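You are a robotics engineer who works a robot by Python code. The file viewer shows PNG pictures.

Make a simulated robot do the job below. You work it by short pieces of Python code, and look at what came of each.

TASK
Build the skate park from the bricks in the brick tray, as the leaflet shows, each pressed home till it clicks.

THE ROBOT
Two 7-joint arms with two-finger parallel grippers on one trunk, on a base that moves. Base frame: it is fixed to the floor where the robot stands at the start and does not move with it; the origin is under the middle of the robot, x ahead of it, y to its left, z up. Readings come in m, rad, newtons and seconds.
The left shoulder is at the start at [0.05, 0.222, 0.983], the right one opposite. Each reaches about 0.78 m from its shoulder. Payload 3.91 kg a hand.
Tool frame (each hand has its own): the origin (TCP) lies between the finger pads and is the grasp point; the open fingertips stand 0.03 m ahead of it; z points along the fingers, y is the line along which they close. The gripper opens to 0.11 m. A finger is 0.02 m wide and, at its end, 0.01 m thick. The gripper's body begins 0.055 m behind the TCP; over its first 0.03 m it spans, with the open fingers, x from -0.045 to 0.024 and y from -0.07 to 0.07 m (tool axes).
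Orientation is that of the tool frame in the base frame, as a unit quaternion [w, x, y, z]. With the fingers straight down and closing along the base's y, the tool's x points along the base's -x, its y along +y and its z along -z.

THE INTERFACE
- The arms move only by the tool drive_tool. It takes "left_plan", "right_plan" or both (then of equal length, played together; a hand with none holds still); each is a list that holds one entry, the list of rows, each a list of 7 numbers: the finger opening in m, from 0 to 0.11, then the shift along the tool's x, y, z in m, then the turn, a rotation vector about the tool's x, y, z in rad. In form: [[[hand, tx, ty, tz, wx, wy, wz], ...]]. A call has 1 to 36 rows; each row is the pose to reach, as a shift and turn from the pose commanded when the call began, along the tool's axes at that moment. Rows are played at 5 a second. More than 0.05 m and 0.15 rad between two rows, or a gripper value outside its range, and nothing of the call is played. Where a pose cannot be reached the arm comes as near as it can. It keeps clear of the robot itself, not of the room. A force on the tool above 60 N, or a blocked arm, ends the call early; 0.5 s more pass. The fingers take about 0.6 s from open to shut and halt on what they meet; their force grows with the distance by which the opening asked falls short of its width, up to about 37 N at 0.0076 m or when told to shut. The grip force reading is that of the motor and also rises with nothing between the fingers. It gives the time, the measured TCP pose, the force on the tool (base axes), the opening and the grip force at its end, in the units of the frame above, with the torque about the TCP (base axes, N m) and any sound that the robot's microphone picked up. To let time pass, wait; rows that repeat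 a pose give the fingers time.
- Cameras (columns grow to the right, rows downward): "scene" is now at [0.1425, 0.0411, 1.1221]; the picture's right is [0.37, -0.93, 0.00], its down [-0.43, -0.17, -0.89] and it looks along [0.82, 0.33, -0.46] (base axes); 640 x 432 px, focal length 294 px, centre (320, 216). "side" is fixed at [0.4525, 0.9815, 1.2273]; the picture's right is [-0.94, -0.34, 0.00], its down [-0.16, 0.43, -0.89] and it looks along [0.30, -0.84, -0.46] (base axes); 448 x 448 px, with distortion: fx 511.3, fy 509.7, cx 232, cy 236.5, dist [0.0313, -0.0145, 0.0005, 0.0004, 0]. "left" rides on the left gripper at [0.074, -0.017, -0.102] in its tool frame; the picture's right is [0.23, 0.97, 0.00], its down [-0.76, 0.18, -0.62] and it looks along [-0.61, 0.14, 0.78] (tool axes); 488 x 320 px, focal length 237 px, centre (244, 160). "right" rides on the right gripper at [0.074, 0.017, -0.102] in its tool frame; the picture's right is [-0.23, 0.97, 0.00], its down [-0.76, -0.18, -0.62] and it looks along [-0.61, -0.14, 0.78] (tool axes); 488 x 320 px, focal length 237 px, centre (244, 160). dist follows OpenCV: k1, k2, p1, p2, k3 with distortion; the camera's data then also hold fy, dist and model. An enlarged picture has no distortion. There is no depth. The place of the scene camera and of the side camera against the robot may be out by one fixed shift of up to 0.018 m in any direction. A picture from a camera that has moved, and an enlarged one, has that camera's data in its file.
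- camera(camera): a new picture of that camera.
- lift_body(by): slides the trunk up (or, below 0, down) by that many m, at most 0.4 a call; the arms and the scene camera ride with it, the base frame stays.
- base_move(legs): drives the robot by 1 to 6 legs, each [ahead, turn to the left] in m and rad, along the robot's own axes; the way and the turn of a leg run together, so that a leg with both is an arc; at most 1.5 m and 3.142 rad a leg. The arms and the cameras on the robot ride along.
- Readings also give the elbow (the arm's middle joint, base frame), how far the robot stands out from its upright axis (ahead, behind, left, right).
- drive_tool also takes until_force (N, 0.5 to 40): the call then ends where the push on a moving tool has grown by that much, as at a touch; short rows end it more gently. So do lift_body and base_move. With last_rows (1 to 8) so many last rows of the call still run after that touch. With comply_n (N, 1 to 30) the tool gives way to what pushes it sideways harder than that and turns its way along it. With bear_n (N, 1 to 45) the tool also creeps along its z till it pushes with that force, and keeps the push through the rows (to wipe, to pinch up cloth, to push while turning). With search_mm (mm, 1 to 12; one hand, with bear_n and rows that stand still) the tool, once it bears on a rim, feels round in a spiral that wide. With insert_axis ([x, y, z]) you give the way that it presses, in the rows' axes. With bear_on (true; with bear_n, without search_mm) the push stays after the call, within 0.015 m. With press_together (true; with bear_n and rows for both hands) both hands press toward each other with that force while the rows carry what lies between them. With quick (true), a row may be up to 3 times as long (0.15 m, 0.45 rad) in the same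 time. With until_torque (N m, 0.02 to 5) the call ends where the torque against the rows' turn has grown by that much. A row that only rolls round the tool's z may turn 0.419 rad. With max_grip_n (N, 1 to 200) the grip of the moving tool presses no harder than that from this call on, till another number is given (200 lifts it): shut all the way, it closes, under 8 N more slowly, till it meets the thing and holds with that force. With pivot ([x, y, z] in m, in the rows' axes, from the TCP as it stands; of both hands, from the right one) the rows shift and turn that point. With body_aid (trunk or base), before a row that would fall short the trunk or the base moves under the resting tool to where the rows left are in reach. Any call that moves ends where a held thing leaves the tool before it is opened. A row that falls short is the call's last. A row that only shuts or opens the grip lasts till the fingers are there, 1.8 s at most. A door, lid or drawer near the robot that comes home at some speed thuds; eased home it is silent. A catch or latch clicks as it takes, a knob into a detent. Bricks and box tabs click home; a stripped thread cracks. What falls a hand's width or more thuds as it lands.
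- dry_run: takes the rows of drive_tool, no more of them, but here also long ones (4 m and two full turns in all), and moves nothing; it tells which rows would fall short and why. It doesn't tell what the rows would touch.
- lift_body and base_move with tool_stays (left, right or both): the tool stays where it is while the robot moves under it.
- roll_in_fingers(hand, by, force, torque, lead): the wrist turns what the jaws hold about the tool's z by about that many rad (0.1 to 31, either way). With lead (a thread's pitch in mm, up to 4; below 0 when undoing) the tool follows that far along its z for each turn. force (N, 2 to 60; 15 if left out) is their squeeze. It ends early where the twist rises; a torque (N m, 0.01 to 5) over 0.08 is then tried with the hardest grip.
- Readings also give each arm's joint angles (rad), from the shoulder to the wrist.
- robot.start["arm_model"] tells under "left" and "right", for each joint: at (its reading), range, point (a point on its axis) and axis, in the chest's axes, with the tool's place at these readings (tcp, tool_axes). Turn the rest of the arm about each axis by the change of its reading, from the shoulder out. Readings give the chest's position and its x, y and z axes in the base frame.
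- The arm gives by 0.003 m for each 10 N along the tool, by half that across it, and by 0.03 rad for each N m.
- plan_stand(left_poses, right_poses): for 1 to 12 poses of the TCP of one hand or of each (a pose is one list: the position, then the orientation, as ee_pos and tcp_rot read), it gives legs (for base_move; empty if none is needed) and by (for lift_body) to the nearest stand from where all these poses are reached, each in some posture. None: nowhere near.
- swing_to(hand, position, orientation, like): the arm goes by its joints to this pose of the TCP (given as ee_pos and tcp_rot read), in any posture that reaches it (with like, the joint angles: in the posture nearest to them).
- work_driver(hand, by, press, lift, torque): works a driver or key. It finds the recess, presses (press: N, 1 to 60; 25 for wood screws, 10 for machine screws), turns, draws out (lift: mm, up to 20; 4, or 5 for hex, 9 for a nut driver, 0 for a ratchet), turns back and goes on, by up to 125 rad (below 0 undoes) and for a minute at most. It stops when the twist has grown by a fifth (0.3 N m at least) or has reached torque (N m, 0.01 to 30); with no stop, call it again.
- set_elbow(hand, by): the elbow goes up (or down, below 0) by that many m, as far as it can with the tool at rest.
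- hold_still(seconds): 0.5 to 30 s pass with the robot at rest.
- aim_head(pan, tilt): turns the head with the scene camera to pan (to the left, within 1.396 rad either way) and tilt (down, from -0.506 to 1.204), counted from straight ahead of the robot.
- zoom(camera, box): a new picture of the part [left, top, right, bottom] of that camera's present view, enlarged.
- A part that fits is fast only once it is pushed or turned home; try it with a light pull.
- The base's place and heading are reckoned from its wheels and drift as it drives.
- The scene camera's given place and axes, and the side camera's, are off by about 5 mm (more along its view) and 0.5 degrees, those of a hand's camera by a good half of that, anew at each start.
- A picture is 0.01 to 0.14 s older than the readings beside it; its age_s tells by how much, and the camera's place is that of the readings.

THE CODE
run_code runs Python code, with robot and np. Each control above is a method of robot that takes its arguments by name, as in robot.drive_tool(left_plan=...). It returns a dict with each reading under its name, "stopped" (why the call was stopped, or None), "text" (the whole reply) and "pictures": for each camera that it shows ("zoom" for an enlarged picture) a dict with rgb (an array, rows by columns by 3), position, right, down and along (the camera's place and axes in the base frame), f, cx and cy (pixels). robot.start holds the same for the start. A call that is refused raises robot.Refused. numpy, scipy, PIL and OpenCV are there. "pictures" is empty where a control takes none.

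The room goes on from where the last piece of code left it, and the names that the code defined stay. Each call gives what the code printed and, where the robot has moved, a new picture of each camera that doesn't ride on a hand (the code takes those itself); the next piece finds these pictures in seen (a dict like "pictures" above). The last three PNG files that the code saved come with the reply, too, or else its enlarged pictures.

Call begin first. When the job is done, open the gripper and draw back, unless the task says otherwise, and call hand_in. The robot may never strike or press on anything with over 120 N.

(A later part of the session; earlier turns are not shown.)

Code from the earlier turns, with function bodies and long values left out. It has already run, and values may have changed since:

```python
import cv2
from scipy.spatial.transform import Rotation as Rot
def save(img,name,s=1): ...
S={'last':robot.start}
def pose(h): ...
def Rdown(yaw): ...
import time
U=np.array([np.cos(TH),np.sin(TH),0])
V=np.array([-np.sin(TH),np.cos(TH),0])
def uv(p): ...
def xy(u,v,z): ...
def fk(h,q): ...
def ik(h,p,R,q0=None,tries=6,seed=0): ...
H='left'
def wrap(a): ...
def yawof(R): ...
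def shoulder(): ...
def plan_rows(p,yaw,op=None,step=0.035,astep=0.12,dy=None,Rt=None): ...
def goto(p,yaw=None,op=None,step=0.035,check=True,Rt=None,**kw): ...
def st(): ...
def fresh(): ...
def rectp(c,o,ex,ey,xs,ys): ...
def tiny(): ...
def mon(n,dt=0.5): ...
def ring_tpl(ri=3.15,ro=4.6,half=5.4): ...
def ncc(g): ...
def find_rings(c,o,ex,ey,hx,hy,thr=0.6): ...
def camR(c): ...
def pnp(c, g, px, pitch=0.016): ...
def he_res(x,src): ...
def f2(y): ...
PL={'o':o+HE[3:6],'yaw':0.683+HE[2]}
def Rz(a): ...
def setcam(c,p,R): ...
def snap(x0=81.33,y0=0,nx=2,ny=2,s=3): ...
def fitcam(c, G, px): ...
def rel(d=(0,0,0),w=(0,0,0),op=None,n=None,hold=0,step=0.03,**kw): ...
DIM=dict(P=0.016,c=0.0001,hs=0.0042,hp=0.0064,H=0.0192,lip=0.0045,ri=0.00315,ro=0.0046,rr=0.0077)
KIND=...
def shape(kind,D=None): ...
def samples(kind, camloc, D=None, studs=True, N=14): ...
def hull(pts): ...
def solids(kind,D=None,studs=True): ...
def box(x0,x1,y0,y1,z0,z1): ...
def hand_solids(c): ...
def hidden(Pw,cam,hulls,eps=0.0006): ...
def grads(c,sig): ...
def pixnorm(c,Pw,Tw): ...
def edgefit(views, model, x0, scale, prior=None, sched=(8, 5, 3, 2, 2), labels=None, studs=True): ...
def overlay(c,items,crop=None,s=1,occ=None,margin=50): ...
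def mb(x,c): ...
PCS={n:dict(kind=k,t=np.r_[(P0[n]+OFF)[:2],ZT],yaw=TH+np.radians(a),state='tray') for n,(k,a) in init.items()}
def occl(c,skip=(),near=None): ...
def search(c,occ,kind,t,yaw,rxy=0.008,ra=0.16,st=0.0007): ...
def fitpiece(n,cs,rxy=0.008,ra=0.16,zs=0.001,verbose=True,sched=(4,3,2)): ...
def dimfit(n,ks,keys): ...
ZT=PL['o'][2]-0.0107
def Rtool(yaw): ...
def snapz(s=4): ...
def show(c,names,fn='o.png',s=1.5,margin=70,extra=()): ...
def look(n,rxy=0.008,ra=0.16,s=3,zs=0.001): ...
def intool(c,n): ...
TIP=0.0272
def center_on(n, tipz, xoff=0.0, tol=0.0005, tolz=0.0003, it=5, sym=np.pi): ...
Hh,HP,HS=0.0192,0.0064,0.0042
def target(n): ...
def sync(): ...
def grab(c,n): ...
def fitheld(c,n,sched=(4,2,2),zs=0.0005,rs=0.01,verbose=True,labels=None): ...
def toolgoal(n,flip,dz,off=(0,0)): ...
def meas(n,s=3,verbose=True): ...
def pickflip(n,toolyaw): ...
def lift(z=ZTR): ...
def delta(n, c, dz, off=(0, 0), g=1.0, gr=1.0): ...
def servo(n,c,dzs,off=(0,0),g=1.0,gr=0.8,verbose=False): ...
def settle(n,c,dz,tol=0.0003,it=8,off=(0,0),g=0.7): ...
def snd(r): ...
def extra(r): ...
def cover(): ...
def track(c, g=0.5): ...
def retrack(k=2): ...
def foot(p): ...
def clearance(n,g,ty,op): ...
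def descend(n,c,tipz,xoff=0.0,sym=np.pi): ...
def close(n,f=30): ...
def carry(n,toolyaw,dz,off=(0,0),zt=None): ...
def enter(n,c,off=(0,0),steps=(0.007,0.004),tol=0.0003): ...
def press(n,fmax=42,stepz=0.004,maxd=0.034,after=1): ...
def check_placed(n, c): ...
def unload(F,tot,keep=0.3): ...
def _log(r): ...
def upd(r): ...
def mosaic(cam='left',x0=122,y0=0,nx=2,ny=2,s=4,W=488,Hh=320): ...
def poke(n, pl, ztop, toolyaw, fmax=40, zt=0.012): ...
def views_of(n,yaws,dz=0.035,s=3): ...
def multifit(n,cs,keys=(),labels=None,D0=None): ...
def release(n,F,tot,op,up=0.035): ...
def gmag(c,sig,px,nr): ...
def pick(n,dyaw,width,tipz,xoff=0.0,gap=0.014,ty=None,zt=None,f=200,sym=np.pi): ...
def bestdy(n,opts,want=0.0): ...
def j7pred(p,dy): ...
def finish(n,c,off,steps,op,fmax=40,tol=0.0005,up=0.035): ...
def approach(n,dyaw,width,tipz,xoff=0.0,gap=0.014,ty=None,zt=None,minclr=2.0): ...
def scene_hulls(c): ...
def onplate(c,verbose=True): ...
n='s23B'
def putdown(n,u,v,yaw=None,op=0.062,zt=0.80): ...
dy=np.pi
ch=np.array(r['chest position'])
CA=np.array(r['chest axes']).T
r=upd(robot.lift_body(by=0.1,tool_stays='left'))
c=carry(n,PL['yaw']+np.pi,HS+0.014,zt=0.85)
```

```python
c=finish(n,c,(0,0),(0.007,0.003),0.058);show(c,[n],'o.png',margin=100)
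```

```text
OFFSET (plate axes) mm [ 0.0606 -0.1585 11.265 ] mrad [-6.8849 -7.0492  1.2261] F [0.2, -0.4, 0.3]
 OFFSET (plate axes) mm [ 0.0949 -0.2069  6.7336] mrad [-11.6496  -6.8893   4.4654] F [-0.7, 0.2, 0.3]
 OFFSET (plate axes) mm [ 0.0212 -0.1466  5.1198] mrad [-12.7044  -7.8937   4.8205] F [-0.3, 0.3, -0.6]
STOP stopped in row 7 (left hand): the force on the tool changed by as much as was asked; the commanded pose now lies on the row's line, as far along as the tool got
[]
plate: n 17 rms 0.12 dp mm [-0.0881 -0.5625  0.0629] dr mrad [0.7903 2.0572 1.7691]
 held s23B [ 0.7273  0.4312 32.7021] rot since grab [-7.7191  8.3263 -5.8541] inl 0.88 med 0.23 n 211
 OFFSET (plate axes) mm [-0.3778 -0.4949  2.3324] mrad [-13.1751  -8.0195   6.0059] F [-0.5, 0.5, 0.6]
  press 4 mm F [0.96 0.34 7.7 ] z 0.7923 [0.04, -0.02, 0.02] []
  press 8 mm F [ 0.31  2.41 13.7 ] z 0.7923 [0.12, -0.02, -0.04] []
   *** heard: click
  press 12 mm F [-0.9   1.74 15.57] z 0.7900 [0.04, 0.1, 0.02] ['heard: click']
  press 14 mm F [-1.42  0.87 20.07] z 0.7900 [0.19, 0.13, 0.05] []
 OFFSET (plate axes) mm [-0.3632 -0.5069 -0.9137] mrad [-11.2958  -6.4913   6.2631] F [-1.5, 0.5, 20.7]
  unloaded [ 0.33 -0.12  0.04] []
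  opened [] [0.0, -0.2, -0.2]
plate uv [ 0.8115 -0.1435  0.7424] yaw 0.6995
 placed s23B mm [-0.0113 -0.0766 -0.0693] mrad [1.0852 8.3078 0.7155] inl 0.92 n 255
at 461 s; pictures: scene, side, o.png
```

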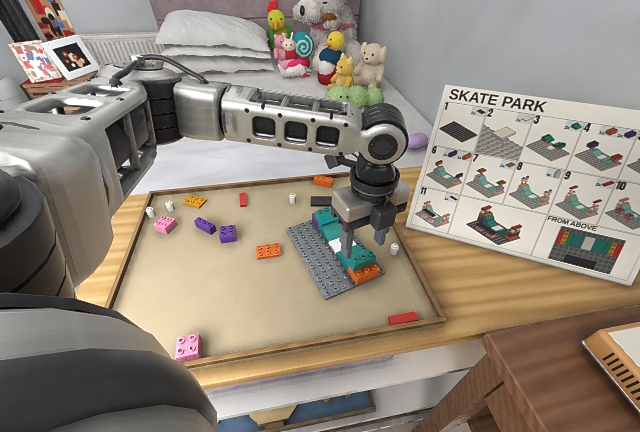

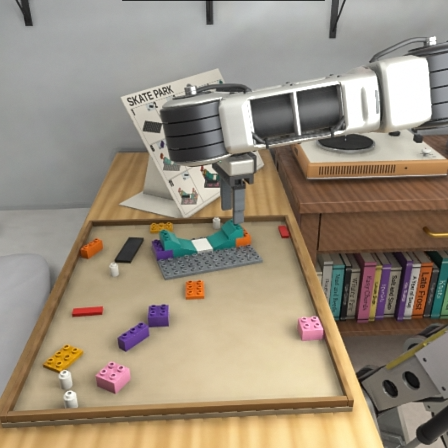

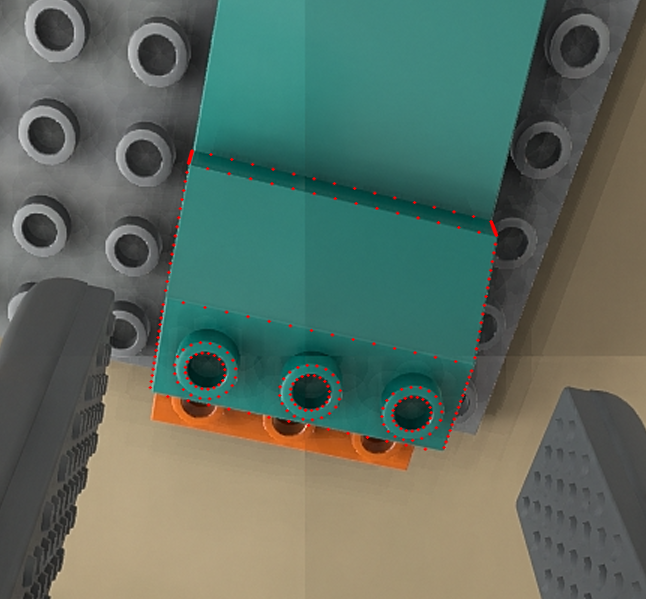

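```python
RIM=[0.634,1.056,-0.288,0.256]
def grab(c,n):
    p=PCS[n];p['state']='held';p['th']=c['R'].T@(p['t']-c['tcp']);p['Rh']=c['R'].T@Rz(p['yaw'])
    if p['kind']!='r11':
        # the pads square the piece in yaw and roll
        k=np.round(wrap(p['yaw']-yawof(c['R']))/(np.pi/2))*np.pi/2;Rn=Rdown(0).T@Rz(k)
        w=Rot.from_matrix(p['Rh']@Rn.T).as_rotvec();p['Rh']=Rot.from_rotvec([0.5*w[0],w[1],0]).as_matrix()@Rn
    p['th0']=p['th'].copy();p['Rh0']=p['Rh'].copy()
def fitheld(c,n,sched=(4,2,2),zs=0.0003,rs=0.005,verbose=True,labels=None):
    p=PCS[n];R0=p['Rh0'];t0=p['th0'];occ=occl(c,(n,),c['tcp'])
    ws=np.array([1/0.0015,1/rs,1/(0.002 if p['kind']!='r11' else 1e-4)])
    x,info=edgefit([(c,occ)],lambda x,c:(p['kind'],c['tcp']+c['R']@x[:3],c['R']@Rot.from_rotvec(x[3:]).as_matrix()@R0,DIM),np.r_[p['th'],Rot.from_matrix(p['Rh']@R0.T).as_rotvec()],np.array([.001]*3+[.02]*3),
        prior=lambda x:np.repeat(np.r_[(x[2]-t0[2])/zs,x[3:]*ws]*0.25,8),sched=sched,labels=labels)
    p['th']=x[:3];p['Rh']=Rot.from_rotvec(x[3:]).as_matrix()@R0
    p['t']=c['tcp']+c['R']@p['th'];p['R']=c['R']@p['Rh'];p['yaw']=np.arctan2(p['R'][1,0],p['R'][0,0])
    if verbose: print(' held',n,p['th']*1000,'rot since grab',x[3:]*1000,'inl %.2f med %.2f n %d'%(info['inl'],info['med'],info['n']))
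    return info
for n in('pur13','or13'):
    p=PCS[n]
    for xo in(-0.0035,0.0035):
        print(n,xo,clearance(n,p['t']+Rz(p['yaw'])@[xo,0,0],p['yaw'],0.058))
    print(n,'across',clearance(n,p['t'],p['yaw']+np.pi/2,0.028))
```

```text
pur13 -0.0035 [('xpur22', -2.0), ('pinkA', 28.3), ('yelA', 33.3)]
pur13 0.0035 [('xpur22', -1.4), ('pinkA', 24.4), ('yelA', 38.7)]
pur13 across [('xpur22', 28.2), ('pinkA', 51.2), ('yelA', 54.7)]
or13 -0.0035 [('rim', -8.0), ('black', 32.3), ('round3', 72.8)]
or13 0.0035 [('rim', -1.6), ('black', 25.6), ('round3', 65.9)]
or13 across [('rim', -6.0), ('black', 23.0), ('round3', 66.6)]
at 461 s; pictures: none, as the robot has not moved
```

```python
n='pur13'
dy=bestdy(n,[np.pi/2,-np.pi/2],0.0)
c=pick(n,dy,0.016,0.007,zt=0.85,f=15)
p=PCS[n];putdown(n,0.82,0.13,op=0.03,zt=0.80)
dy=bestdy(n,[0,np.pi],-0.3);xo=0.0035 if dy==0 else -0.0035
c=pick(n,dy,0.048,0.005,xoff=xo,zt=0.80);st()
c=carry(n,PL['yaw']+np.pi,0.028,off=(-0.002,0),zt=0.85);show(c,[n,'s23B'],'o.png',margin=100)
```

```text
pur13 uv [0.9162 0.117  0.7313] d mm [ 0.264   0.1245 -0.3566] yaw 2.8341 (0.003) n 243 inl 0.85 med 0.26
clearance [('xpur22', 28.8), ('pinkA', 50.9), ('yelA', 54.2)]
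pur13 uv [0.9162 0.1172 0.7311] d mm [-0.1075  0.1206 -0.6222] yaw 2.8324 (-0.002) n 244 inl 0.78 med 0.28
pur13 uv [0.9164 0.1171 0.7311] d mm [ 0.2602  0.0166 -0.5869] yaw 2.8321 (-0.000) n 244 inl 0.83 med 0.30
 err mm [ 0.3297 -1.1236 -0.007 ] mrad [   0.0163   -5.7747 1565.8868]
pur13 uv [0.9156 0.1164 0.7321] d mm [-0.4768 -0.9843  0.4175] yaw 2.7996 (-0.032) n 63 inl 0.45 med 0.45
 err mm [0.1274 0.0867 0.7657] mrad [ 1.066  -3.16   31.0317]
pur13 uv [0.9158 0.1157 0.733 ] d mm [ 0.4481 -0.563   1.2797] yaw 2.7672 (-0.032) n 68 inl 0.53 med 0.36
 err mm [ 1.2225 -0.5559 -1.1054] mrad [-6.4141  1.3693 46.7846]
pur13 uv [0.9144 0.117  0.7318] d mm [-1.8474  0.715   0.127 ] yaw 2.7225 (-0.045) n 71 inl 0.48 med 0.40
 err mm [ 0.3292 -0.229   0.6753] mrad [-8.057   3.9851 81.9877]
pur13 uv [0.9153 0.1153 0.7323] d mm [ 1.5158 -1.2723  0.6047] yaw 2.7235 (0.001) n 69 inl 0.50 med 0.40
 err mm [ 1.0025 -0.6313 -0.8239] mrad [-6.9447  2.7108 81.7919]
width 0.0145 12.8 [-0.4, -0.4, 0.6] []
pur13 uv [0.9137 0.1156 0.7323] d mm [-1.5775 -0.3493  0.5966] yaw 2.7579 (0.034) n 45 inl 0.51 med 0.29
 held pur13 [-0.3338  0.0406 33.329 ] rot since grab [-0.0019 -0.1095  0.0095] inl 0.39 med 0.37 n 39
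[] 0.0145
STOP stopped in row 5 (left hand): the force on the tool changed by as much as was asked; the commanded pose now lies on the row's line, as far along as the tool got
 held pur13 [-0.3862  0.0411 33.4254] rot since grab [0.1551 0.0106 0.0766] inl 0.49 med 0.31 n 44
pur13 uv [0.8222 0.1305 0.7316] d mm [-0.1248 -0.346  -0.0488] yaw 2.6358 (-0.170) n 64 inl 0.25 med 0.26
clearance [('xpur22', 59.4), ('pinkA', 66.4), ('xorpl', 86.3)]
Traceback (most recent call last):
  File "code66", line 7, in <module>
    c=pick(n,dy,0.048,0.005,xoff=xo,zt=0.80);st()
  File "code52", line 3, in pick
    c=approach(n,dyaw,width,tipz,xoff,gap,ty,zt);c=descend(n,c,tipz,xoff,sym);return close(n,f)
  File "code55", line 10, in approach
    c,info=look(n);S['c']=c;cl=clearance(n,gp(),yw(),width+gap);print('clearance',cl);assert info['inl']>0.6;assert cl[0][1]>minclr,'clearance'
                                                                                             ^^^^^^^^^^^^^^^
AssertionError
at 489 s; pictures: scene, side, 1578_zoom.png, 1579_zoom.png, 1580_zoom.png
```

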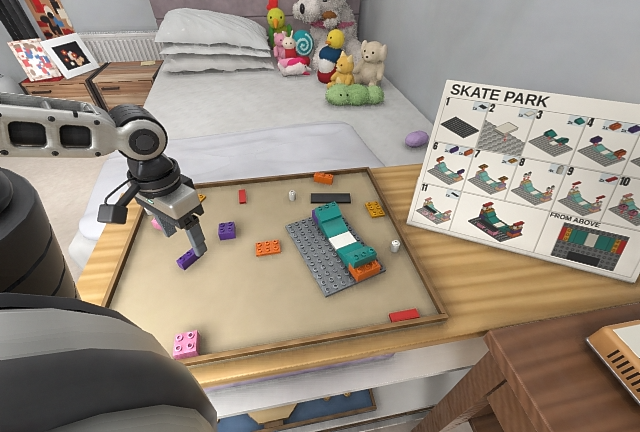

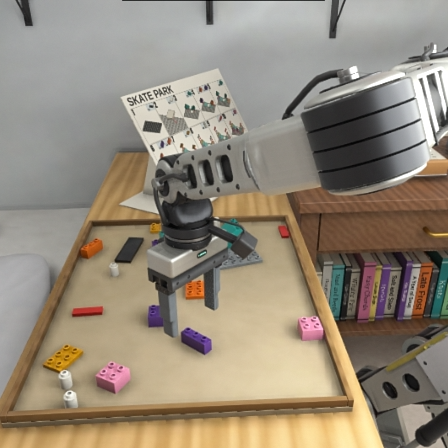

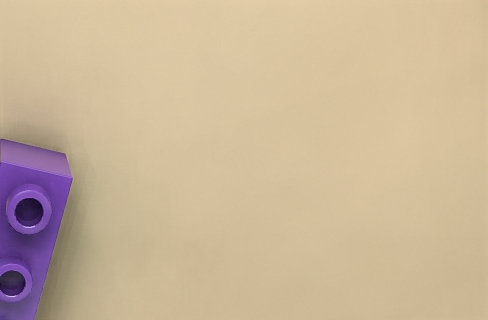

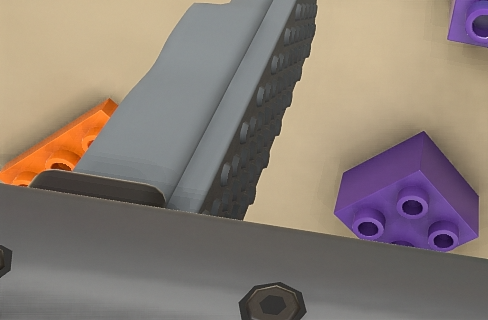

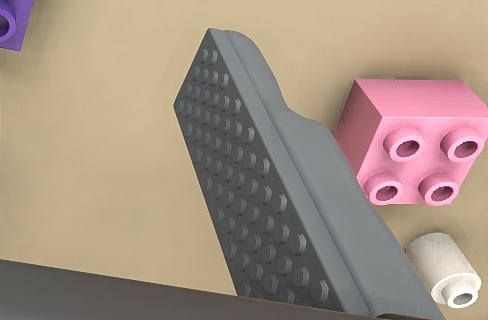

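```python
def center_on(n,tipz,xoff=0.0,tol=0.0005,tolz=0.0003,it=5,sym=None):
    sym=np.pi/2
    for k in range(it):
        c,info=look(n,0.002,0.02,4,zs=0.003);p=PCS[n];assert info['inl']>0.55,'bad fit'
        g=p['t']+Rz(p['yaw'])@[xoff,0,0];e=c['R'].T@(g-c['tcp'])-[0,0,TIP+tipz]
        dy=0 if p['kind']=='r11' else (p['yaw']-yawof(c['R'])+sym/2)%sym-sym/2
        w=Rot.from_matrix(c['R'].T@Rdown(yawof(c['R'])+dy)).as_rotvec()
        print(' err mm',e*1000,'mrad',w*1000);assert np.abs(w).max()<0.05 and np.abs(e).max()<0.004
        if np.abs(e[:2]).max()<tol and abs(e[2])<tolz and np.abs(w[:2]).max()<0.008 and abs(w[2])<0.01 or k==it-1:break
        rel(e*0.7,w*0.7*(np.abs(w)>0.006))
    return c
PCS[n]['yaw']+=np.pi/2+0.17
c,info=look(n,0.008,0.3)
goto(xy(0.84,0.06,0.83),op=0.11);c=snap(x0=0,nx=3,ny=2,s=3)
for m in('xpur22','xorpl'): fitpiece(m,[c])
save(overlay(c,[(PCS[m]['kind'],PCS[m]['t'],Rz(PCS[m]['yaw']),(255,0,0)) for m in(n,'xpur22','xorpl')]),'o.png')
```

```text
pur13 uv [0.8227 0.1303 0.7306] d mm [ 0.5248 -0.0034 -1.1394] yaw 4.3871 (0.011) n 244 inl 0.78 med 0.32
xpur22 uv [0.8835 0.0671 0.732 ] d mm [0.1378 1.2635 0.3406] yaw 0.4487 (0.004) n 283 inl 0.86 med 0.25
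xorpl uv [ 0.8297 -0.0159  0.7322] d mm [1.7596 0.2845 0.4757] yaw 0.4397 (0.001) n 269 inl 0.95 med 0.21
at 490 s; pictures: scene, side, o.png
```

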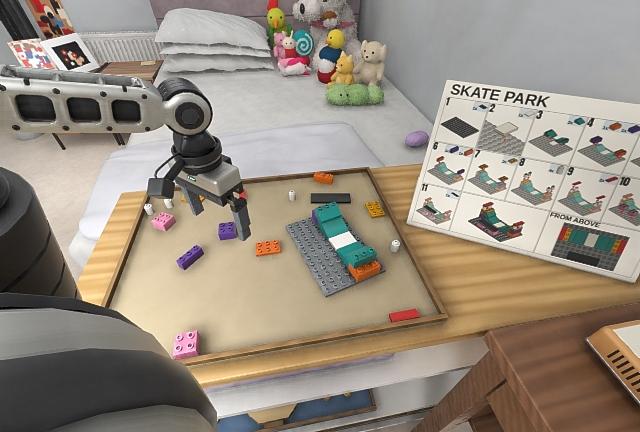

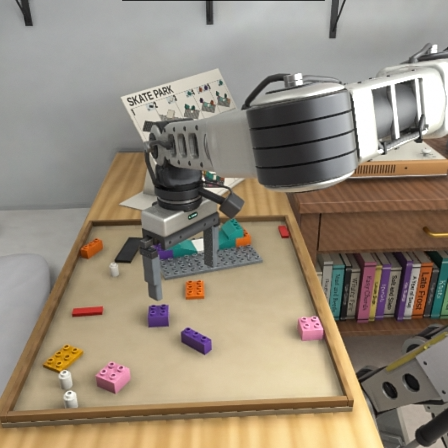

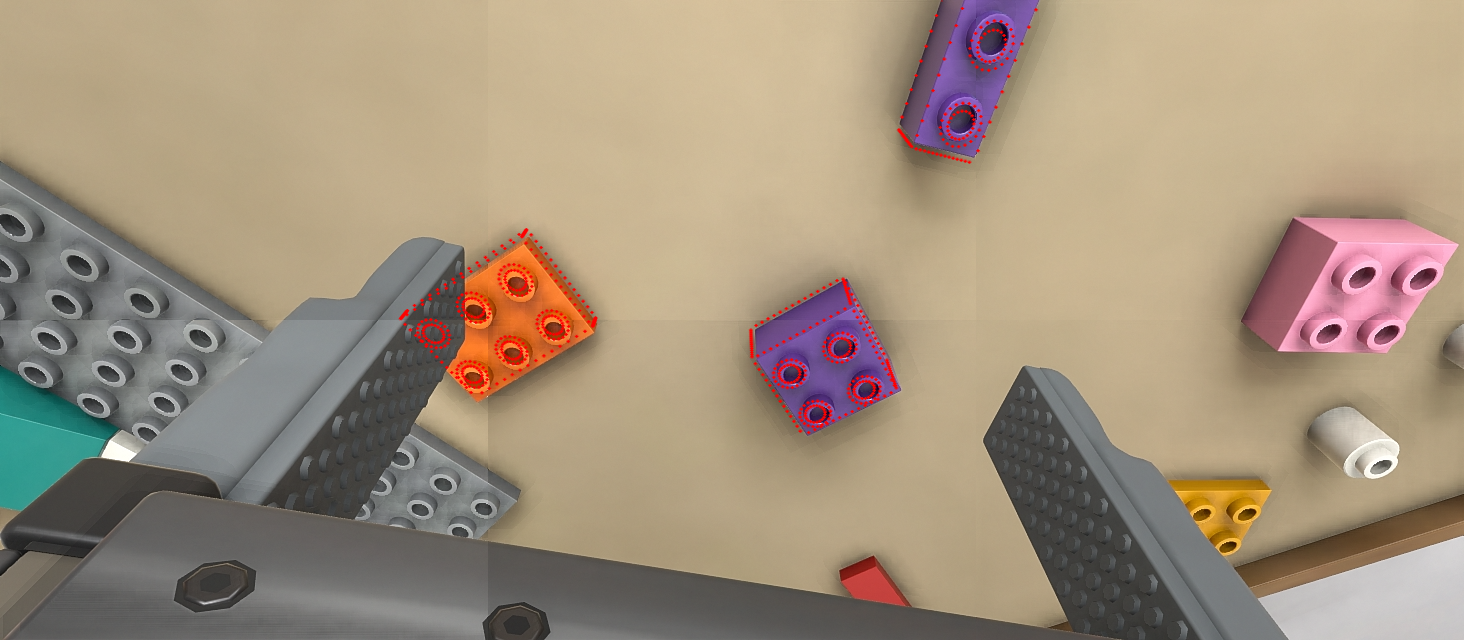

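```python
dy=bestdy(n,[0,np.pi],-0.3);xo=0.0035 if dy==0 else -0.0035
c=pick(n,dy,0.048,0.005,xoff=xo,zt=0.80);st()
c=carry(n,PL['yaw']+np.pi,0.028,off=(-0.002,0),zt=0.85);show(c,[n,'s23B'],'o.png',margin=100)
```

```text
pur13 uv [0.8216 0.13   0.7311] d mm [-0.9048 -0.7031 -0.6319] yaw 4.3849 (-0.002) n 218 inl 0.92 med 0.25
clearance [('xpur22', 23.0), ('xorpl', 82.3), ('rim', 92.5)]
pur13 uv [0.8217 0.1307 0.7311] d mm [-0.168   0.6127 -0.6022] yaw 4.3863 (0.001) n 216 inl 0.89 med 0.24
pur13 uv [0.8222 0.1311 0.7321] d mm [0.3296 0.5794 0.386 ] yaw 4.3869 (0.001) n 215 inl 0.84 med 0.27
 err mm [-0.0374 -0.5018 -1.1341] mrad [-3.5218 -6.6949 -3.9138]
pur13 uv [0.8219 0.131  0.7328] d mm [-0.2504 -0.1664  1.1399] yaw 4.3879 (0.001) n 216 inl 0.85 med 0.27
 err mm [0.3477 0.4804 0.0042] mrad [-6.0458  4.9556 -3.4262]
width 0.0465 37.1 [0.1, -0.6, 0.5] []
pur13 uv [0.822  0.1309 0.7323] d mm [ 0.1547 -0.0754  0.6253] yaw 4.3857 (-0.002) n 164 inl 0.84 med 0.26
 held pur13 [ 3.2156  0.181  32.6063] rot since grab [-0.1912 -5.8677 -1.7166] inl 0.87 med 0.25 n 162
[] 0.0465
p [0.7101 0.4271 0.7761] uv [0.8186 0.1283 0.7761] yaw -1.8990 zaxis [-0.0033 -0.0023 -1.    ] w 0.0465 gf 36.5 F [0.0, 0.1, 0.5] q [1.295, 2.0, -1.852, 2.073, 1.407, -1.054, -1.234] elb [0.5059, 0.5645, 1.1145]
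p [0.7484 0.0956 0.8175] uv [ 0.7293 -0.1932  0.8175] yaw -2.4500 zaxis [-0.0027  0.0075 -1.    ] w 0.0463 gf 37.6 F [-0.3, 0.5, -0.6] q [1.318, 0.977, -1.541, 1.936, 1.375, -1.463, -0.915] elb [0.7185, 0.3794, 1.0439]
plate: n 11 rms 0.10 dp mm [ 0.4669 -0.8711 -0.3312] dr mrad [0.8806 5.8825 1.3072]
 held pur13 [ 3.2088  0.1769 32.6887] rot since grab [ 0.1813 -4.1852 -1.7969] inl 0.81 med 0.22 n 161
 OFFSET (plate axes) mm [-2.7067  1.0179 26.9209] mrad [10.5172  1.8265 -4.9759] F [-0.3, 0.5, -0.6]
 OFFSET (plate axes) mm [-2.725   1.0138 26.8997] mrad [10.5495  1.9847 -4.9238] F [-0.3, 0.5, -0.6]
at 503 s; pictures: scene, side, o.png
```

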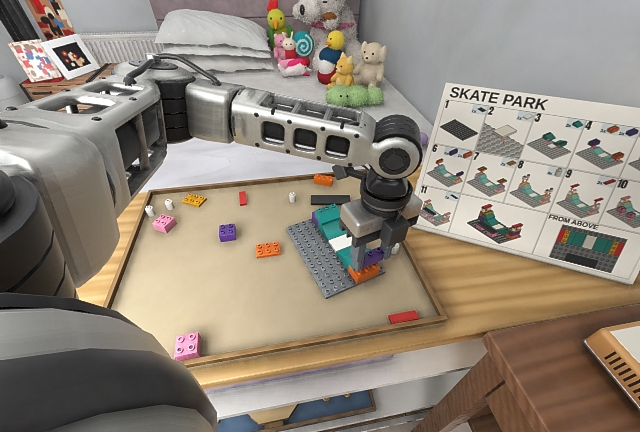

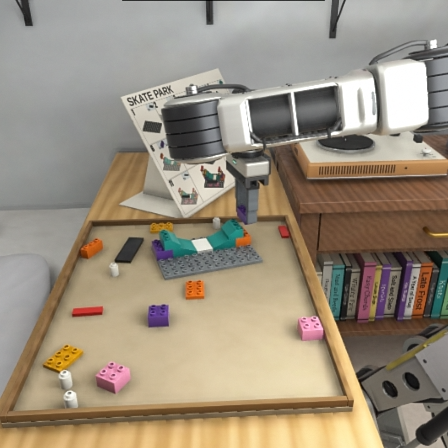

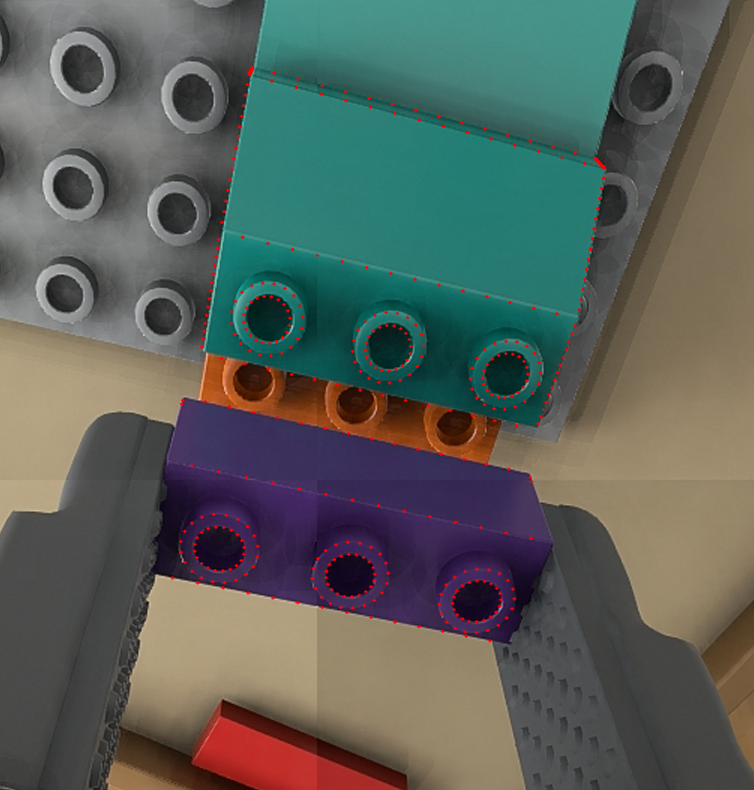

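```python
def refine(c):
    grads(c,1.0);vs=[];hl0=scene_hulls(c)
    items=[('base',PL['o']-[0,0,HS+HP],PL['yaw'])]+[(p['kind'],p['t'],p['yaw']) for m,p in PCS.items() if p['state']=='placed' and KIND[p['kind']][3] and np.linalg.norm((p['t']-c['tcp'])[:2])<0.07]
    for it in items:
        cc=dict(c);cc['item']=it;vs.append((cc,hl0))
    o_=c['tcp']+[0,0,-0.04]
    def md(x,cc):
        k,t,yaw=cc['item'];R=Rot.from_rotvec(x[3:]).as_matrix();return k,o_+R@(t-o_)+x[:3],R@Rz(yaw),DIM
    dr0=c['dr']
    x,info=edgefit(vs,md,np.zeros(6),np.array([.001]*3+[.02]*3),sched=(2.5,2),labels=['ri','ro'],prior=lambda x:np.repeat((x[3:]-dr0)/0.002*0.15,8))
    R=Rot.from_rotvec(x[3:]).as_matrix();p=o_+R.T@(c['tcp']-o_-x[:3]);c2=setcam(c,p,R.T@c['R'])
    c2['dp']=c['dp']+p-c['tcp'];c2['dr']=c['dr']-x[3:];c2['ref']=(x*1000,info['inl'],info['n']);return c2
def meas(n,s=3,verbose=True):
    c=refine(onplate(snapz(s),verbose));fitheld(c,n,verbose=verbose);p=PCS[n];t,yaw=target(n)
    if verbose: print(' refine',c['ref'])
    e=Rz(PL['yaw']).T@(p['t']-t);er=Rz(PL['yaw']).T@Rot.from_matrix(p['R']@Rz(yaw+p['flip']).T).as_rotvec()
    if p['kind']=='r11': er[2]=0
    print(' OFFSET (plate axes) mm',e*1000,'mrad',er*1000,'F',S['last']['left_ft_force']);c['e']=e;c['er']=er
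    return c
t0=time.time();c=meas(n);print(time.time()-t0)
c=finish(n,c,(-0.0015,0),(0.02,0.010,0.003),0.058,fmax=30);show(c,[n,'s23B'],'o.png',margin=100)
```

```text
plate: n 11 rms 0.10 dp mm [ 0.3269 -0.6112 -0.3326] dr mrad [0.9074 5.88   0.9155]
 held pur13 [ 3.1951  0.1787 32.7198] rot since grab [ 0.2168 -3.9788 -1.8101] inl 0.81 med 0.22 n 161
 refine (array([ 0.2691,  0.0011, -0.1296, -2.0965,  6.4082, -0.8957]), 0.9015748031496063, 756)
 OFFSET (plate axes) mm [-2.9741  1.2097 27.0354] mrad [ 8.0659 -4.6539 -4.0371] F [-0.3, 0.5, -0.6]
3.92020320892334
 OFFSET (plate axes) mm [-0.5957  0.2035 24.5444] mrad [ 7.5278 -6.803  -3.6752] F [0.1, 0.0, 0.0]
 OFFSET (plate axes) mm [-1.2593 -0.7201 13.4225] mrad [ 7.1312 -7.6637 -4.4927] F [-0.2, -0.2, 1.3]
 OFFSET (plate axes) mm [-0.8073  0.0941  7.3482] mrad [ 7.4212 -6.4605 -3.649 ] F [-0.5, 0.8, -0.6]
 OFFSET (plate axes) mm [-1.4692 -0.7991  7.1242] mrad [ 7.5519 -6.4209 -4.4243] F [-0.1, 0.0, -0.6]
 OFFSET (plate axes) mm [-0.9831 -0.0836  7.2907] mrad [ 6.9793 -6.6483 -3.6307] F [-1.2, 0.1, -0.1]
 OFFSET (plate axes) mm [-0.9673  0.074   7.1905] mrad [ 6.8454 -6.4428 -3.8067] F [0.4, 0.4, -0.2]
 OFFSET (plate axes) mm [-0.9194  0.0846  7.1639] mrad [ 7.1338 -6.5185 -3.5929] F [0.0, 1.0, -0.2]
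 OFFSET (plate axes) mm [-2.3378 -0.4559  7.1592] mrad [ 7.1399 -6.4628 -4.1488] F [0.0, 0.1, -0.3]
 OFFSET (plate axes) mm [-1.4585 -0.0065  6.3671] mrad [ 7.528  -6.1095 -3.8429] F [-0.2, 0.8, 0.3]
 OFFSET (plate axes) mm [-1.3547  0.2804  6.6149] mrad [ 6.9532 -6.2408 -3.5021] F [0.6, -0.7, -0.1]
 OFFSET (plate axes) mm [-0.4802 -0.2286  6.5634] mrad [ 7.2229 -5.9033 -3.565 ] F [0.0, -0.4, 0.8]
 OFFSET (plate axes) mm [-0.1115 -0.3649  4.3502] mrad [ 6.8482 -6.0911 -2.8374] F [-0.5, -0.1, -0.7]
 OFFSET (plate axes) mm [-0.2832 -0.3139  5.0223] mrad [ 6.9429 -5.8434 -3.5853] F [0.6, 0.4, -0.1]
STOP stopped in row 8 (left hand): the force on the tool changed by as much as was asked; the commanded pose now lies on the row's line, as far along as the tool got
[]
plate: n 12 rms 0.08 dp mm [-0.3412 -0.0993 -0.2902] dr mrad [ 0.4096  0.1997 -1.9758]
 held pur13 [ 3.3554  0.1532 32.5806] rot since grab [ 0.5342 -2.2716 -1.9032] inl 0.90 med 0.20 n 148
 refine (array([ 0.1344, -0.0754,  0.0644, -0.3496,  1.3353, -1.0373]), 0.9252873563218391, 693)
 OFFSET (plate axes) mm [-0.1937 -0.0716  2.6541] mrad [ 6.3927 -5.8421 -5.2016] F [-0.4, 0.4, -0.6]
  press 4 mm F [-0.99  0.45  7.  ] z 0.7918 [0.05, -0.01, -0.01] []
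   *** heard: click
  press 8 mm F [-0.9   0.48 10.21] z 0.7906 [0.1, 0.08, 0.01] ['heard: click']
  press 10 mm F [ 0.9   1.94 15.07] z 0.7905 [0.16, 0.11, -0.03] []
 OFFSET (plate axes) mm [-0.1855 -0.0989 -0.427 ] mrad [ 2.0012 -8.3413 -5.2746] F [1.1, 1.6, 14.3]
  unloaded [-0.04 -0.08  0.11] []
  opened [] [1.1, -0.7, 0.5]
plate uv [ 0.8112 -0.1436  0.7424] yaw 0.7087
 placed pur13 mm [-0.2421 -0.4884 -0.9728] mrad [-5.6924  4.24    0.7373] inl 0.93 n 175
at 520 s; pictures: scene, side, o.png
```

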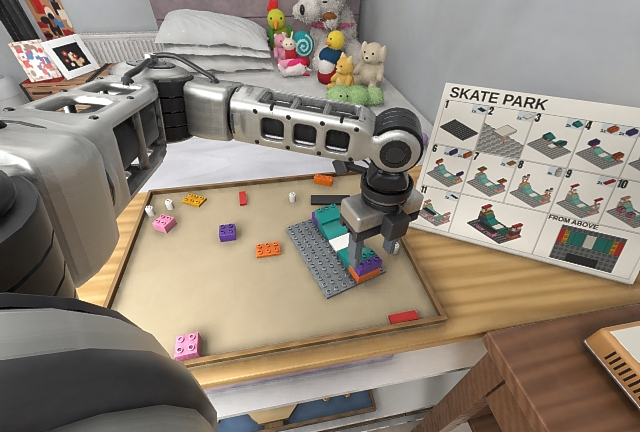

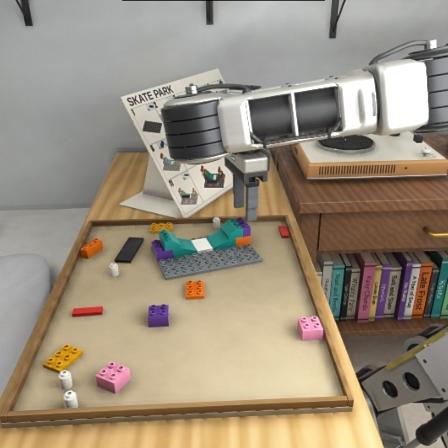

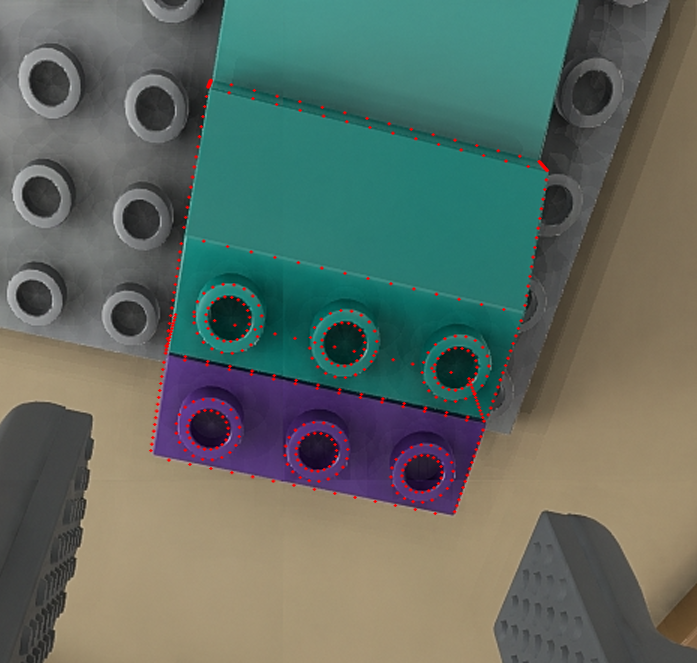

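```python
def release(n,F,tot,op,up=0.035):
    F=unload(F,tot)
    r=rel(op=op,hold=2);print('  opened',extra(r),r['left_ft_force'])
    R=pose(H)[1];r=rel(R.T@[0,0,up],step=0.007)
    PCS[n]['state']='placed';sync();cover()
    c=refine(onplate(snapz(3),False));check_placed(n,c);track(c,0.5);print('plate uv',uv(PL['o']),'yaw %.4f'%PL['yaw'])
    return refine(onplate(snapz(3),False))
lift(0.87);goto(xy(0.86,-0.08,0.87),-0.9,op=0.075)
r=upd(robot.lift_body(by=-0.11,tool_stays='left'));print(extra(r),r['chest position']);st()
n='or13';p=PCS[n];print(uv(p['t']),p['yaw'],uv(shoulder()))
for z in(0.765,0.80,0.85):
    print(z,robot.dry_run(left_plan=[plan_rows(np.r_[p['t'][:2],z],p['yaw']-np.pi)])['text'])
```

```text
[] [0.2821, 0.1135, 0.9811]
p [0.8266 0.2506 0.8711] uv [ 0.8601 -0.079   0.8711] yaw -0.8960 zaxis [-0.0018  0.0009 -1.    ] w 0.0756 gf 0.2 F [0.4, 0.4, 0.7] q [1.564, 1.375, -1.299, 1.813, 1.637, -1.831, 0.119] elb [0.6642, 0.4755, 0.9838]
[ 1.034  -0.1628  0.7317] 3.091260340591211 [0.5141 0.087  0.9811]
0.765 every row is in reach
0.8 every row is in reach
0.85 every row is in reach
at 526 s; pictures: scene, side
```

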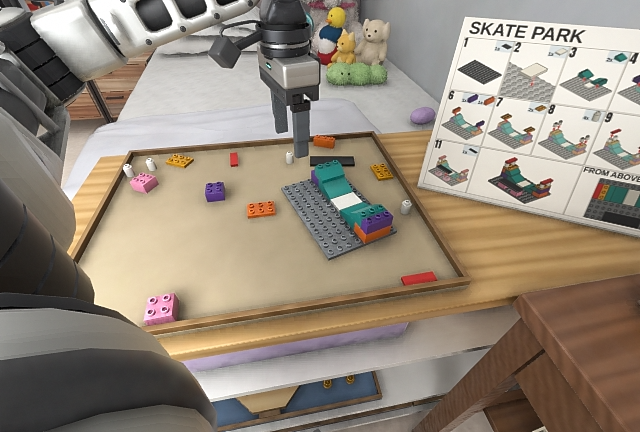

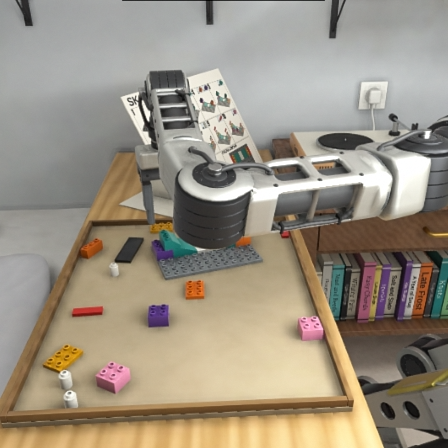

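```python
goto(xy(1.02,-0.16,0.85),p['yaw']-np.pi);goto(xy(1.025,-0.16,0.805));st()
c,info=look(n)
im=overlay(c,[(PCS[m]['kind'],PCS[m]['t'],Rz(PCS[m]['yaw']),(0,0,255)) for m in(n,'black')])
save(im,'o.png')
r_=rectp(c,xy(1.056,-0.16,ZT),-V,-U,np.arange(-0.06,0.06,0.0001),np.arange(-0.025,0.04,0.0001))[0]
cv2.line(r_,(0,250),(1200,250),(0,255,0),1);save(r_,'r.png');print(uv(c['position'])-[0,0,ZT])
```

```text
p [1.0111 0.2348 0.8045] uv [ 1.0251 -0.1631  0.8045] yaw -0.0520 zaxis [ 0.0041  0.0039 -1.    ] w 0.0756 gf 0.1 F [0.3, -1.3, 0.9] q [1.506, 0.799, -1.306, 0.63, 1.363, -1.66, 0.332] elb [0.7362, 0.3229, 0.9714]
or13 uv [ 1.0361 -0.1633  0.7318] d mm [2.1552 0.3085 0.1089] yaw 3.0769 (-0.014) n 217 inl 0.90 med 0.21
[ 0.956  -0.1515  0.1743]
at 529 s; pictures: scene, side, o.png, r.png
```

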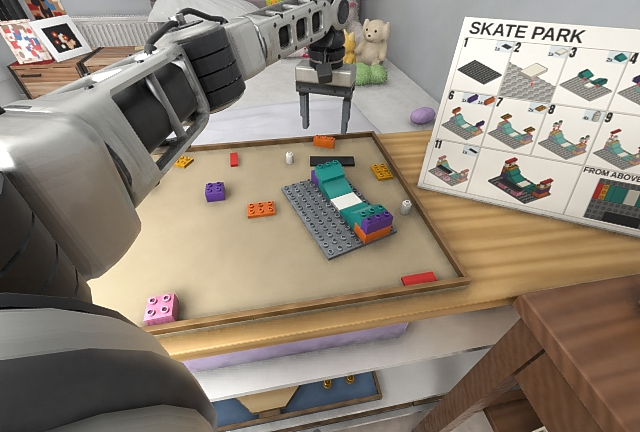

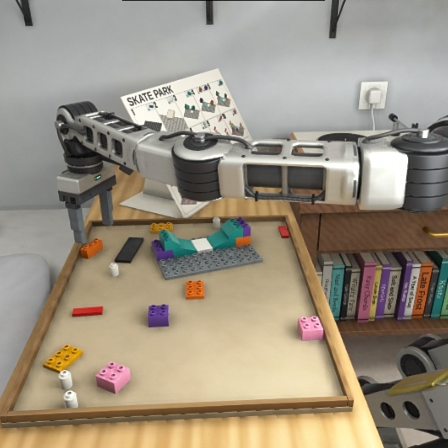

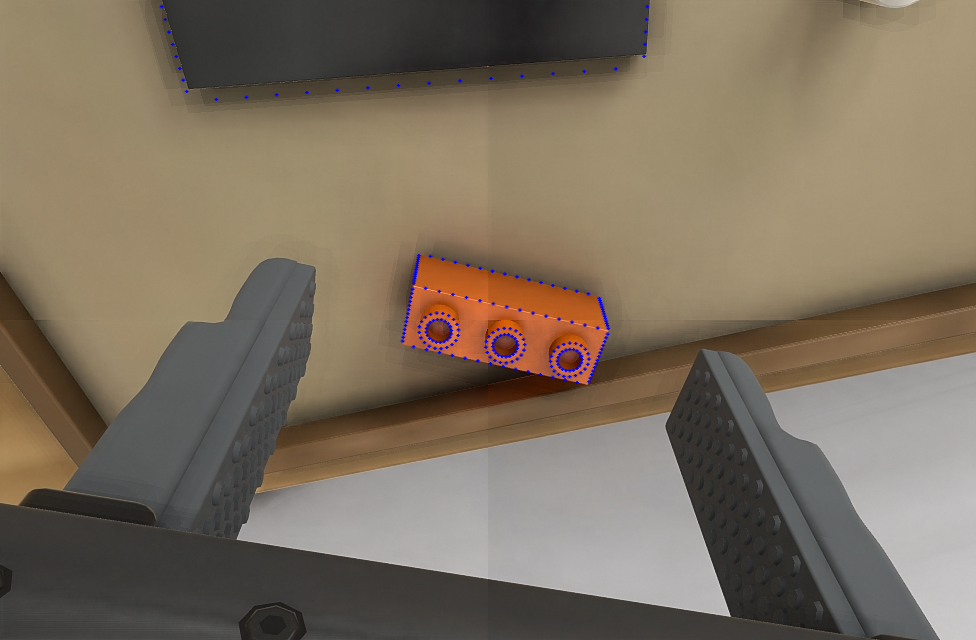

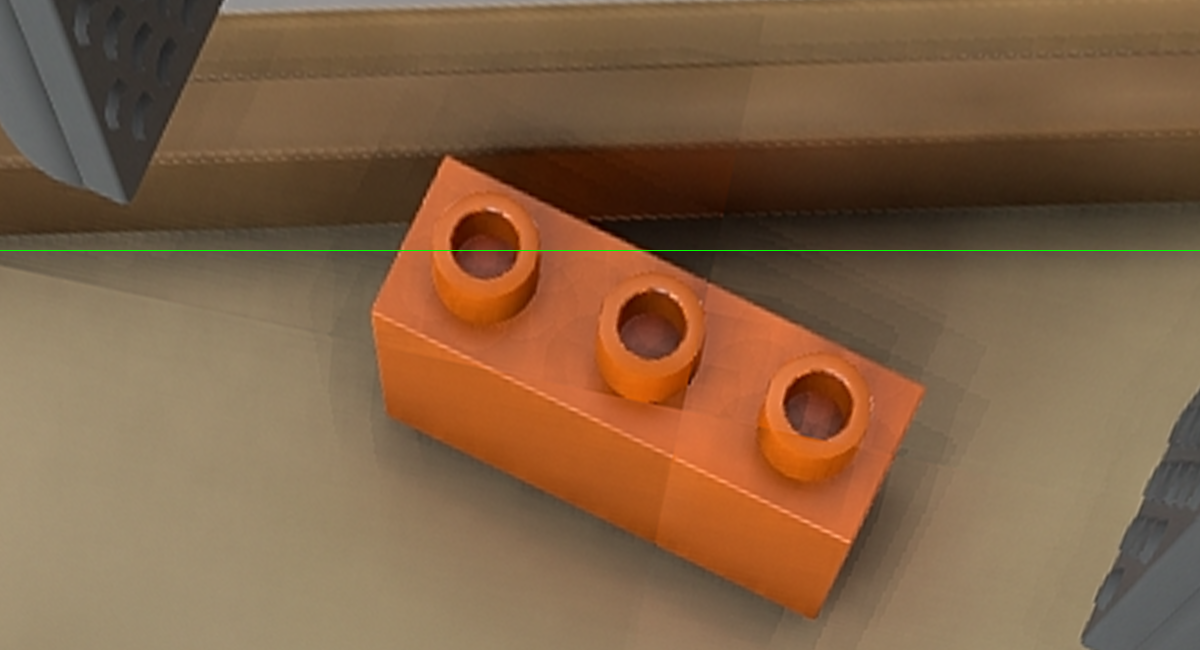

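```python
RIM[1]=1.057
c=approach(n,np.pi,0.048,0.0142,xoff=0.0035,zt=0.80,minclr=-100);st()
c=descend(n,c,0.0142,xoff=0.0035);c=close(n,200)
lift(0.82);goto(xy(1.0,-0.15,0.85))
c=carry(n,PL['yaw']+np.pi,0.028,off=(0.002,0),zt=0.85);show(c,[n,'s23A'],'o.png',margin=100)
```

```text
or13 uv [ 1.0364 -0.1632  0.7306] d mm [ 0.2959  0.2334 -1.1406] yaw 3.0754 (-0.002) n 217 inl 0.89 med 0.24
clearance [('rim', -4.5), ('black', 26.9), ('round3', 68.5)]
or13 uv [ 1.0363 -0.1635  0.7324] d mm [-0.0408 -0.3516  0.6935] yaw 3.0779 (0.003) n 216 inl 0.91 med 0.23
p [1.0181 0.2386 0.7892] uv [ 1.033  -0.1623  0.7892] yaw -0.0700 zaxis [ 0.0002  0.006  -1.    ] w 0.062 gf 0.0 F [0.2, 1.2, 0.1] q [1.487, 0.754, -1.3, 0.527, 1.351, -1.625, 0.257] elb [0.7378, 0.3102, 0.9689]
or13 uv [ 1.0365 -0.1631  0.7322] d mm [0.0197 0.4353 0.4916] yaw 3.0772 (-0.001) n 216 inl 0.88 med 0.23
 err mm [-0.3459 -0.529   1.0151] mrad [ 5.6789  1.0812 -2.6147]
or13 uv [ 1.0371 -0.1639  0.7312] d mm [ 0.8444 -0.4734 -0.524 ] yaw 3.0781 (0.001) n 216 inl 0.89 med 0.26
 err mm [-0.3296 -0.8173  0.2028] mrad [ 5.8413  1.6973 -2.9491]
or13 uv [ 1.0362 -0.1636  0.732 ] d mm [-0.909  -0.104   0.3421] yaw 3.0779 (-0.000) n 217 inl 0.88 med 0.23
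 err mm [-0.1063  0.439  -0.0919] mrad [ 6.29    0.7761 -3.191 ]
width 0.0465 36.8 [-0.1, 0.4, -1.3] []
or13 uv [ 1.0361 -0.164   0.732 ] d mm [ 0.0553 -0.3265  0.2898] yaw 3.0775 (-0.000) n 168 inl 0.82 med 0.31
 held or13 [-3.7172  0.1231 41.5079] rot since grab [ 0.3227 -5.9083 -4.5202] inl 0.89 med 0.23 n 167
[] 0.0465
p [0.8901 0.2155 0.8263] uv [ 0.9057 -0.1355  0.8263] yaw -2.4374 zaxis [ 0.0101  0.0016 -0.9999] w 0.0465 gf 37.0 F [-0.5, 0.0, -1.2] q [1.438, 1.173, -1.299, 1.529, 1.504, -1.714, -1.525] elb [0.6972, 0.427, 0.9779]
plate: n 10 rms 0.07 dp mm [-0.8173  1.2903 -0.0486] dr mrad [ 0.4921  0.7676 -1.7668]
 held or13 [-3.719   0.0757 41.6039] rot since grab [ 0.5502 -0.0029 -3.3643] inl 0.84 med 0.27 n 163
 refine (array([ 0.0084,  0.0134, -0.1674, -1.1801, -0.2967, -0.4403]), 0.9700704225352113, 567)
 OFFSET (plate axes) mm [ 0.7293  3.446  27.33  ] mrad [ 0.5391 -9.9016 -2.0319] F [-0.5, 0.0, -1.2]
 OFFSET (plate axes) mm [ 0.7181  3.4444 27.3052] mrad [ 0.603  -9.7133 -2.2401] F [-0.5, 0.0, -1.2]
at 543 s; pictures: scene, side, o.png
```

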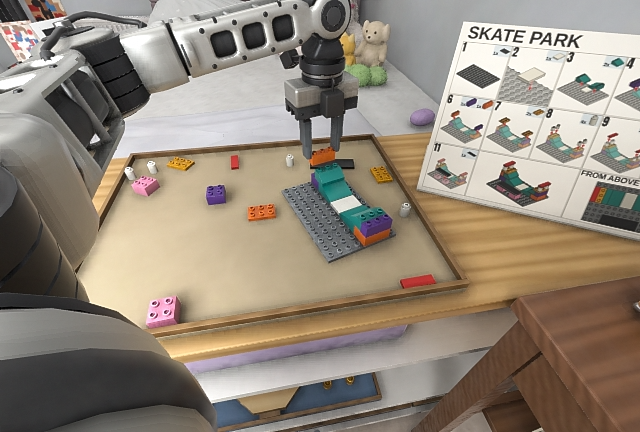

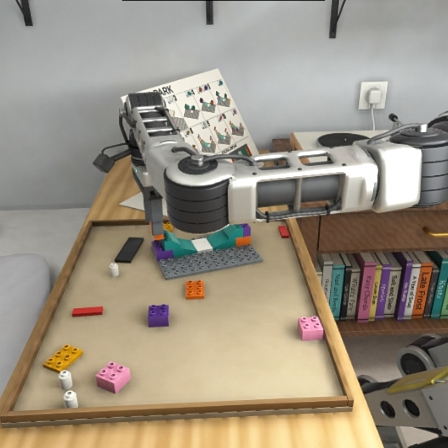

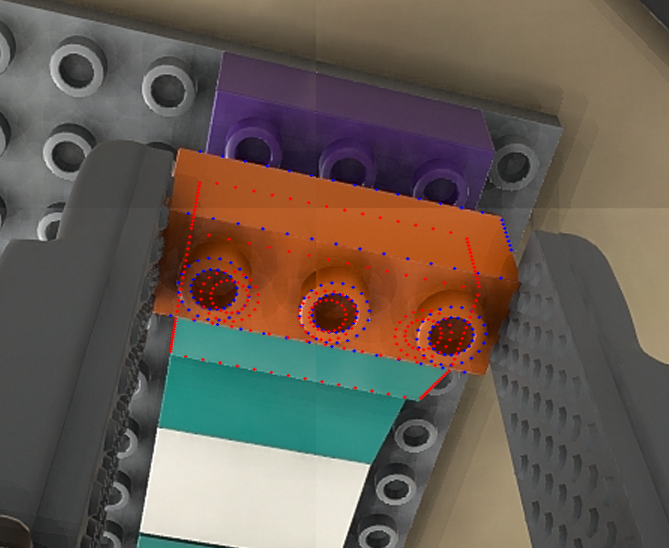

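```python
def enter(n,c,off=(0,0),steps=(0.007,0.004),tol=0.0003):
    for i,dz in enumerate(steps):
        cc=dict(c);cc['er']=c['er']*(np.abs(c['er'])>[0.006,0.006,0.003] if i==0 else np.abs(c['er'])>[0.012,0.012,0.005])
        d,w=delta(n,cc,HS+dz,off,0.85,0.7);r=rel(d,w,step=0.005,until_force=3);c=meas(n,verbose=False)
        assert not r['stopped'],'met something'
    c=settle(n,c,HS+steps[-1],tol=0.0008,off=off,it=3)
    d,w=delta(n,dict(c,er=c['er']*0),HS+0.0008,(0,0),0.7,0);r=rel(d,w,n=3,until_force=3);c=meas(n,verbose=False)
    c=settle(n,c,HS+0.0008,tol=tol,g=0.6)
    r=rel(c['R'].T@[0,0,-0.006],n=10,until_force=4);print(extra(r)[:-1]);c=meas(n)
    return c
c=finish(n,c,(0.0015,0),(0.02,0.010,0.003),0.058,fmax=30);show(c,[n,'s23A'],'o.png',margin=100)
```

```text
OFFSET (plate axes) mm [ 2.1747  0.4197 25.2404] mrad [ 5.7372  2.1724 -1.4731] F [-0.8, -0.2, 0.0]
 OFFSET (plate axes) mm [ 2.1966 -0.9969 14.5562] mrad [ 5.0182  1.4795 -1.4606] F [-0.5, -0.2, -0.1]
 OFFSET (plate axes) mm [0.7919 0.6328 7.1591] mrad [ 4.9517 -0.0558 -0.4303] F [-0.1, -0.5, 0.1]
 OFFSET (plate axes) mm [ 0.2155 -0.38    4.5241] mrad [ 4.7726 -0.0966 -1.1449] F [-0.1, -0.3, -0.6]
STOP stopped in row 7 (left hand): the force on the tool changed by as much as was asked; the commanded pose now lies on the row's line, as far along as the tool got
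[]
plate: n 8 rms 0.04 dp mm [-1.7528  1.026   0.1433] dr mrad [ 0.5584 -1.2406  0.1779]
 held or13 [-3.6711  0.0667 41.4387] rot since grab [ 0.1942 -1.4903 -4.0757] inl 0.86 med 0.29 n 161
 refine (array([ 0.0076, -0.0068, -0.0804, -1.5493, -1.1072, -0.2826]), 0.9364406779661016, 469)
 OFFSET (plate axes) mm [-0.2021 -0.0579  2.9619] mrad [4.9777 0.0179 1.5763] F [0.5, -0.3, -0.1]
  press 4 mm F [-0.6   0.9   7.24] z 0.8016 [0.02, 0.03, 0.02] []
   *** heard: click
  press 8 mm F [0.91 1.8  9.02] z 0.7985 [0.0, -0.01, -0.04] ['heard: click']
  press 10 mm F [-1.13  2.16 13.21] z 0.7984 [0.0, 0.07, 0.01] []
 OFFSET (plate axes) mm [-0.3199 -0.0997 -0.3281] mrad [-1.7921  1.558   1.7513] F [-1.5, 1.8, 14.4]
  unloaded [-0.12  0.13  0.3 ] []
  opened [] [-0.2, -0.9, 0.1]
 placed or13 mm [0.0127 0.0343 0.4536] mrad [-1.8553  6.9375  4.2513] inl 0.99 n 217
plate uv [ 0.8122 -0.1447  0.7424] yaw 0.7056
at 555 s; pictures: scene, side, o.png
```

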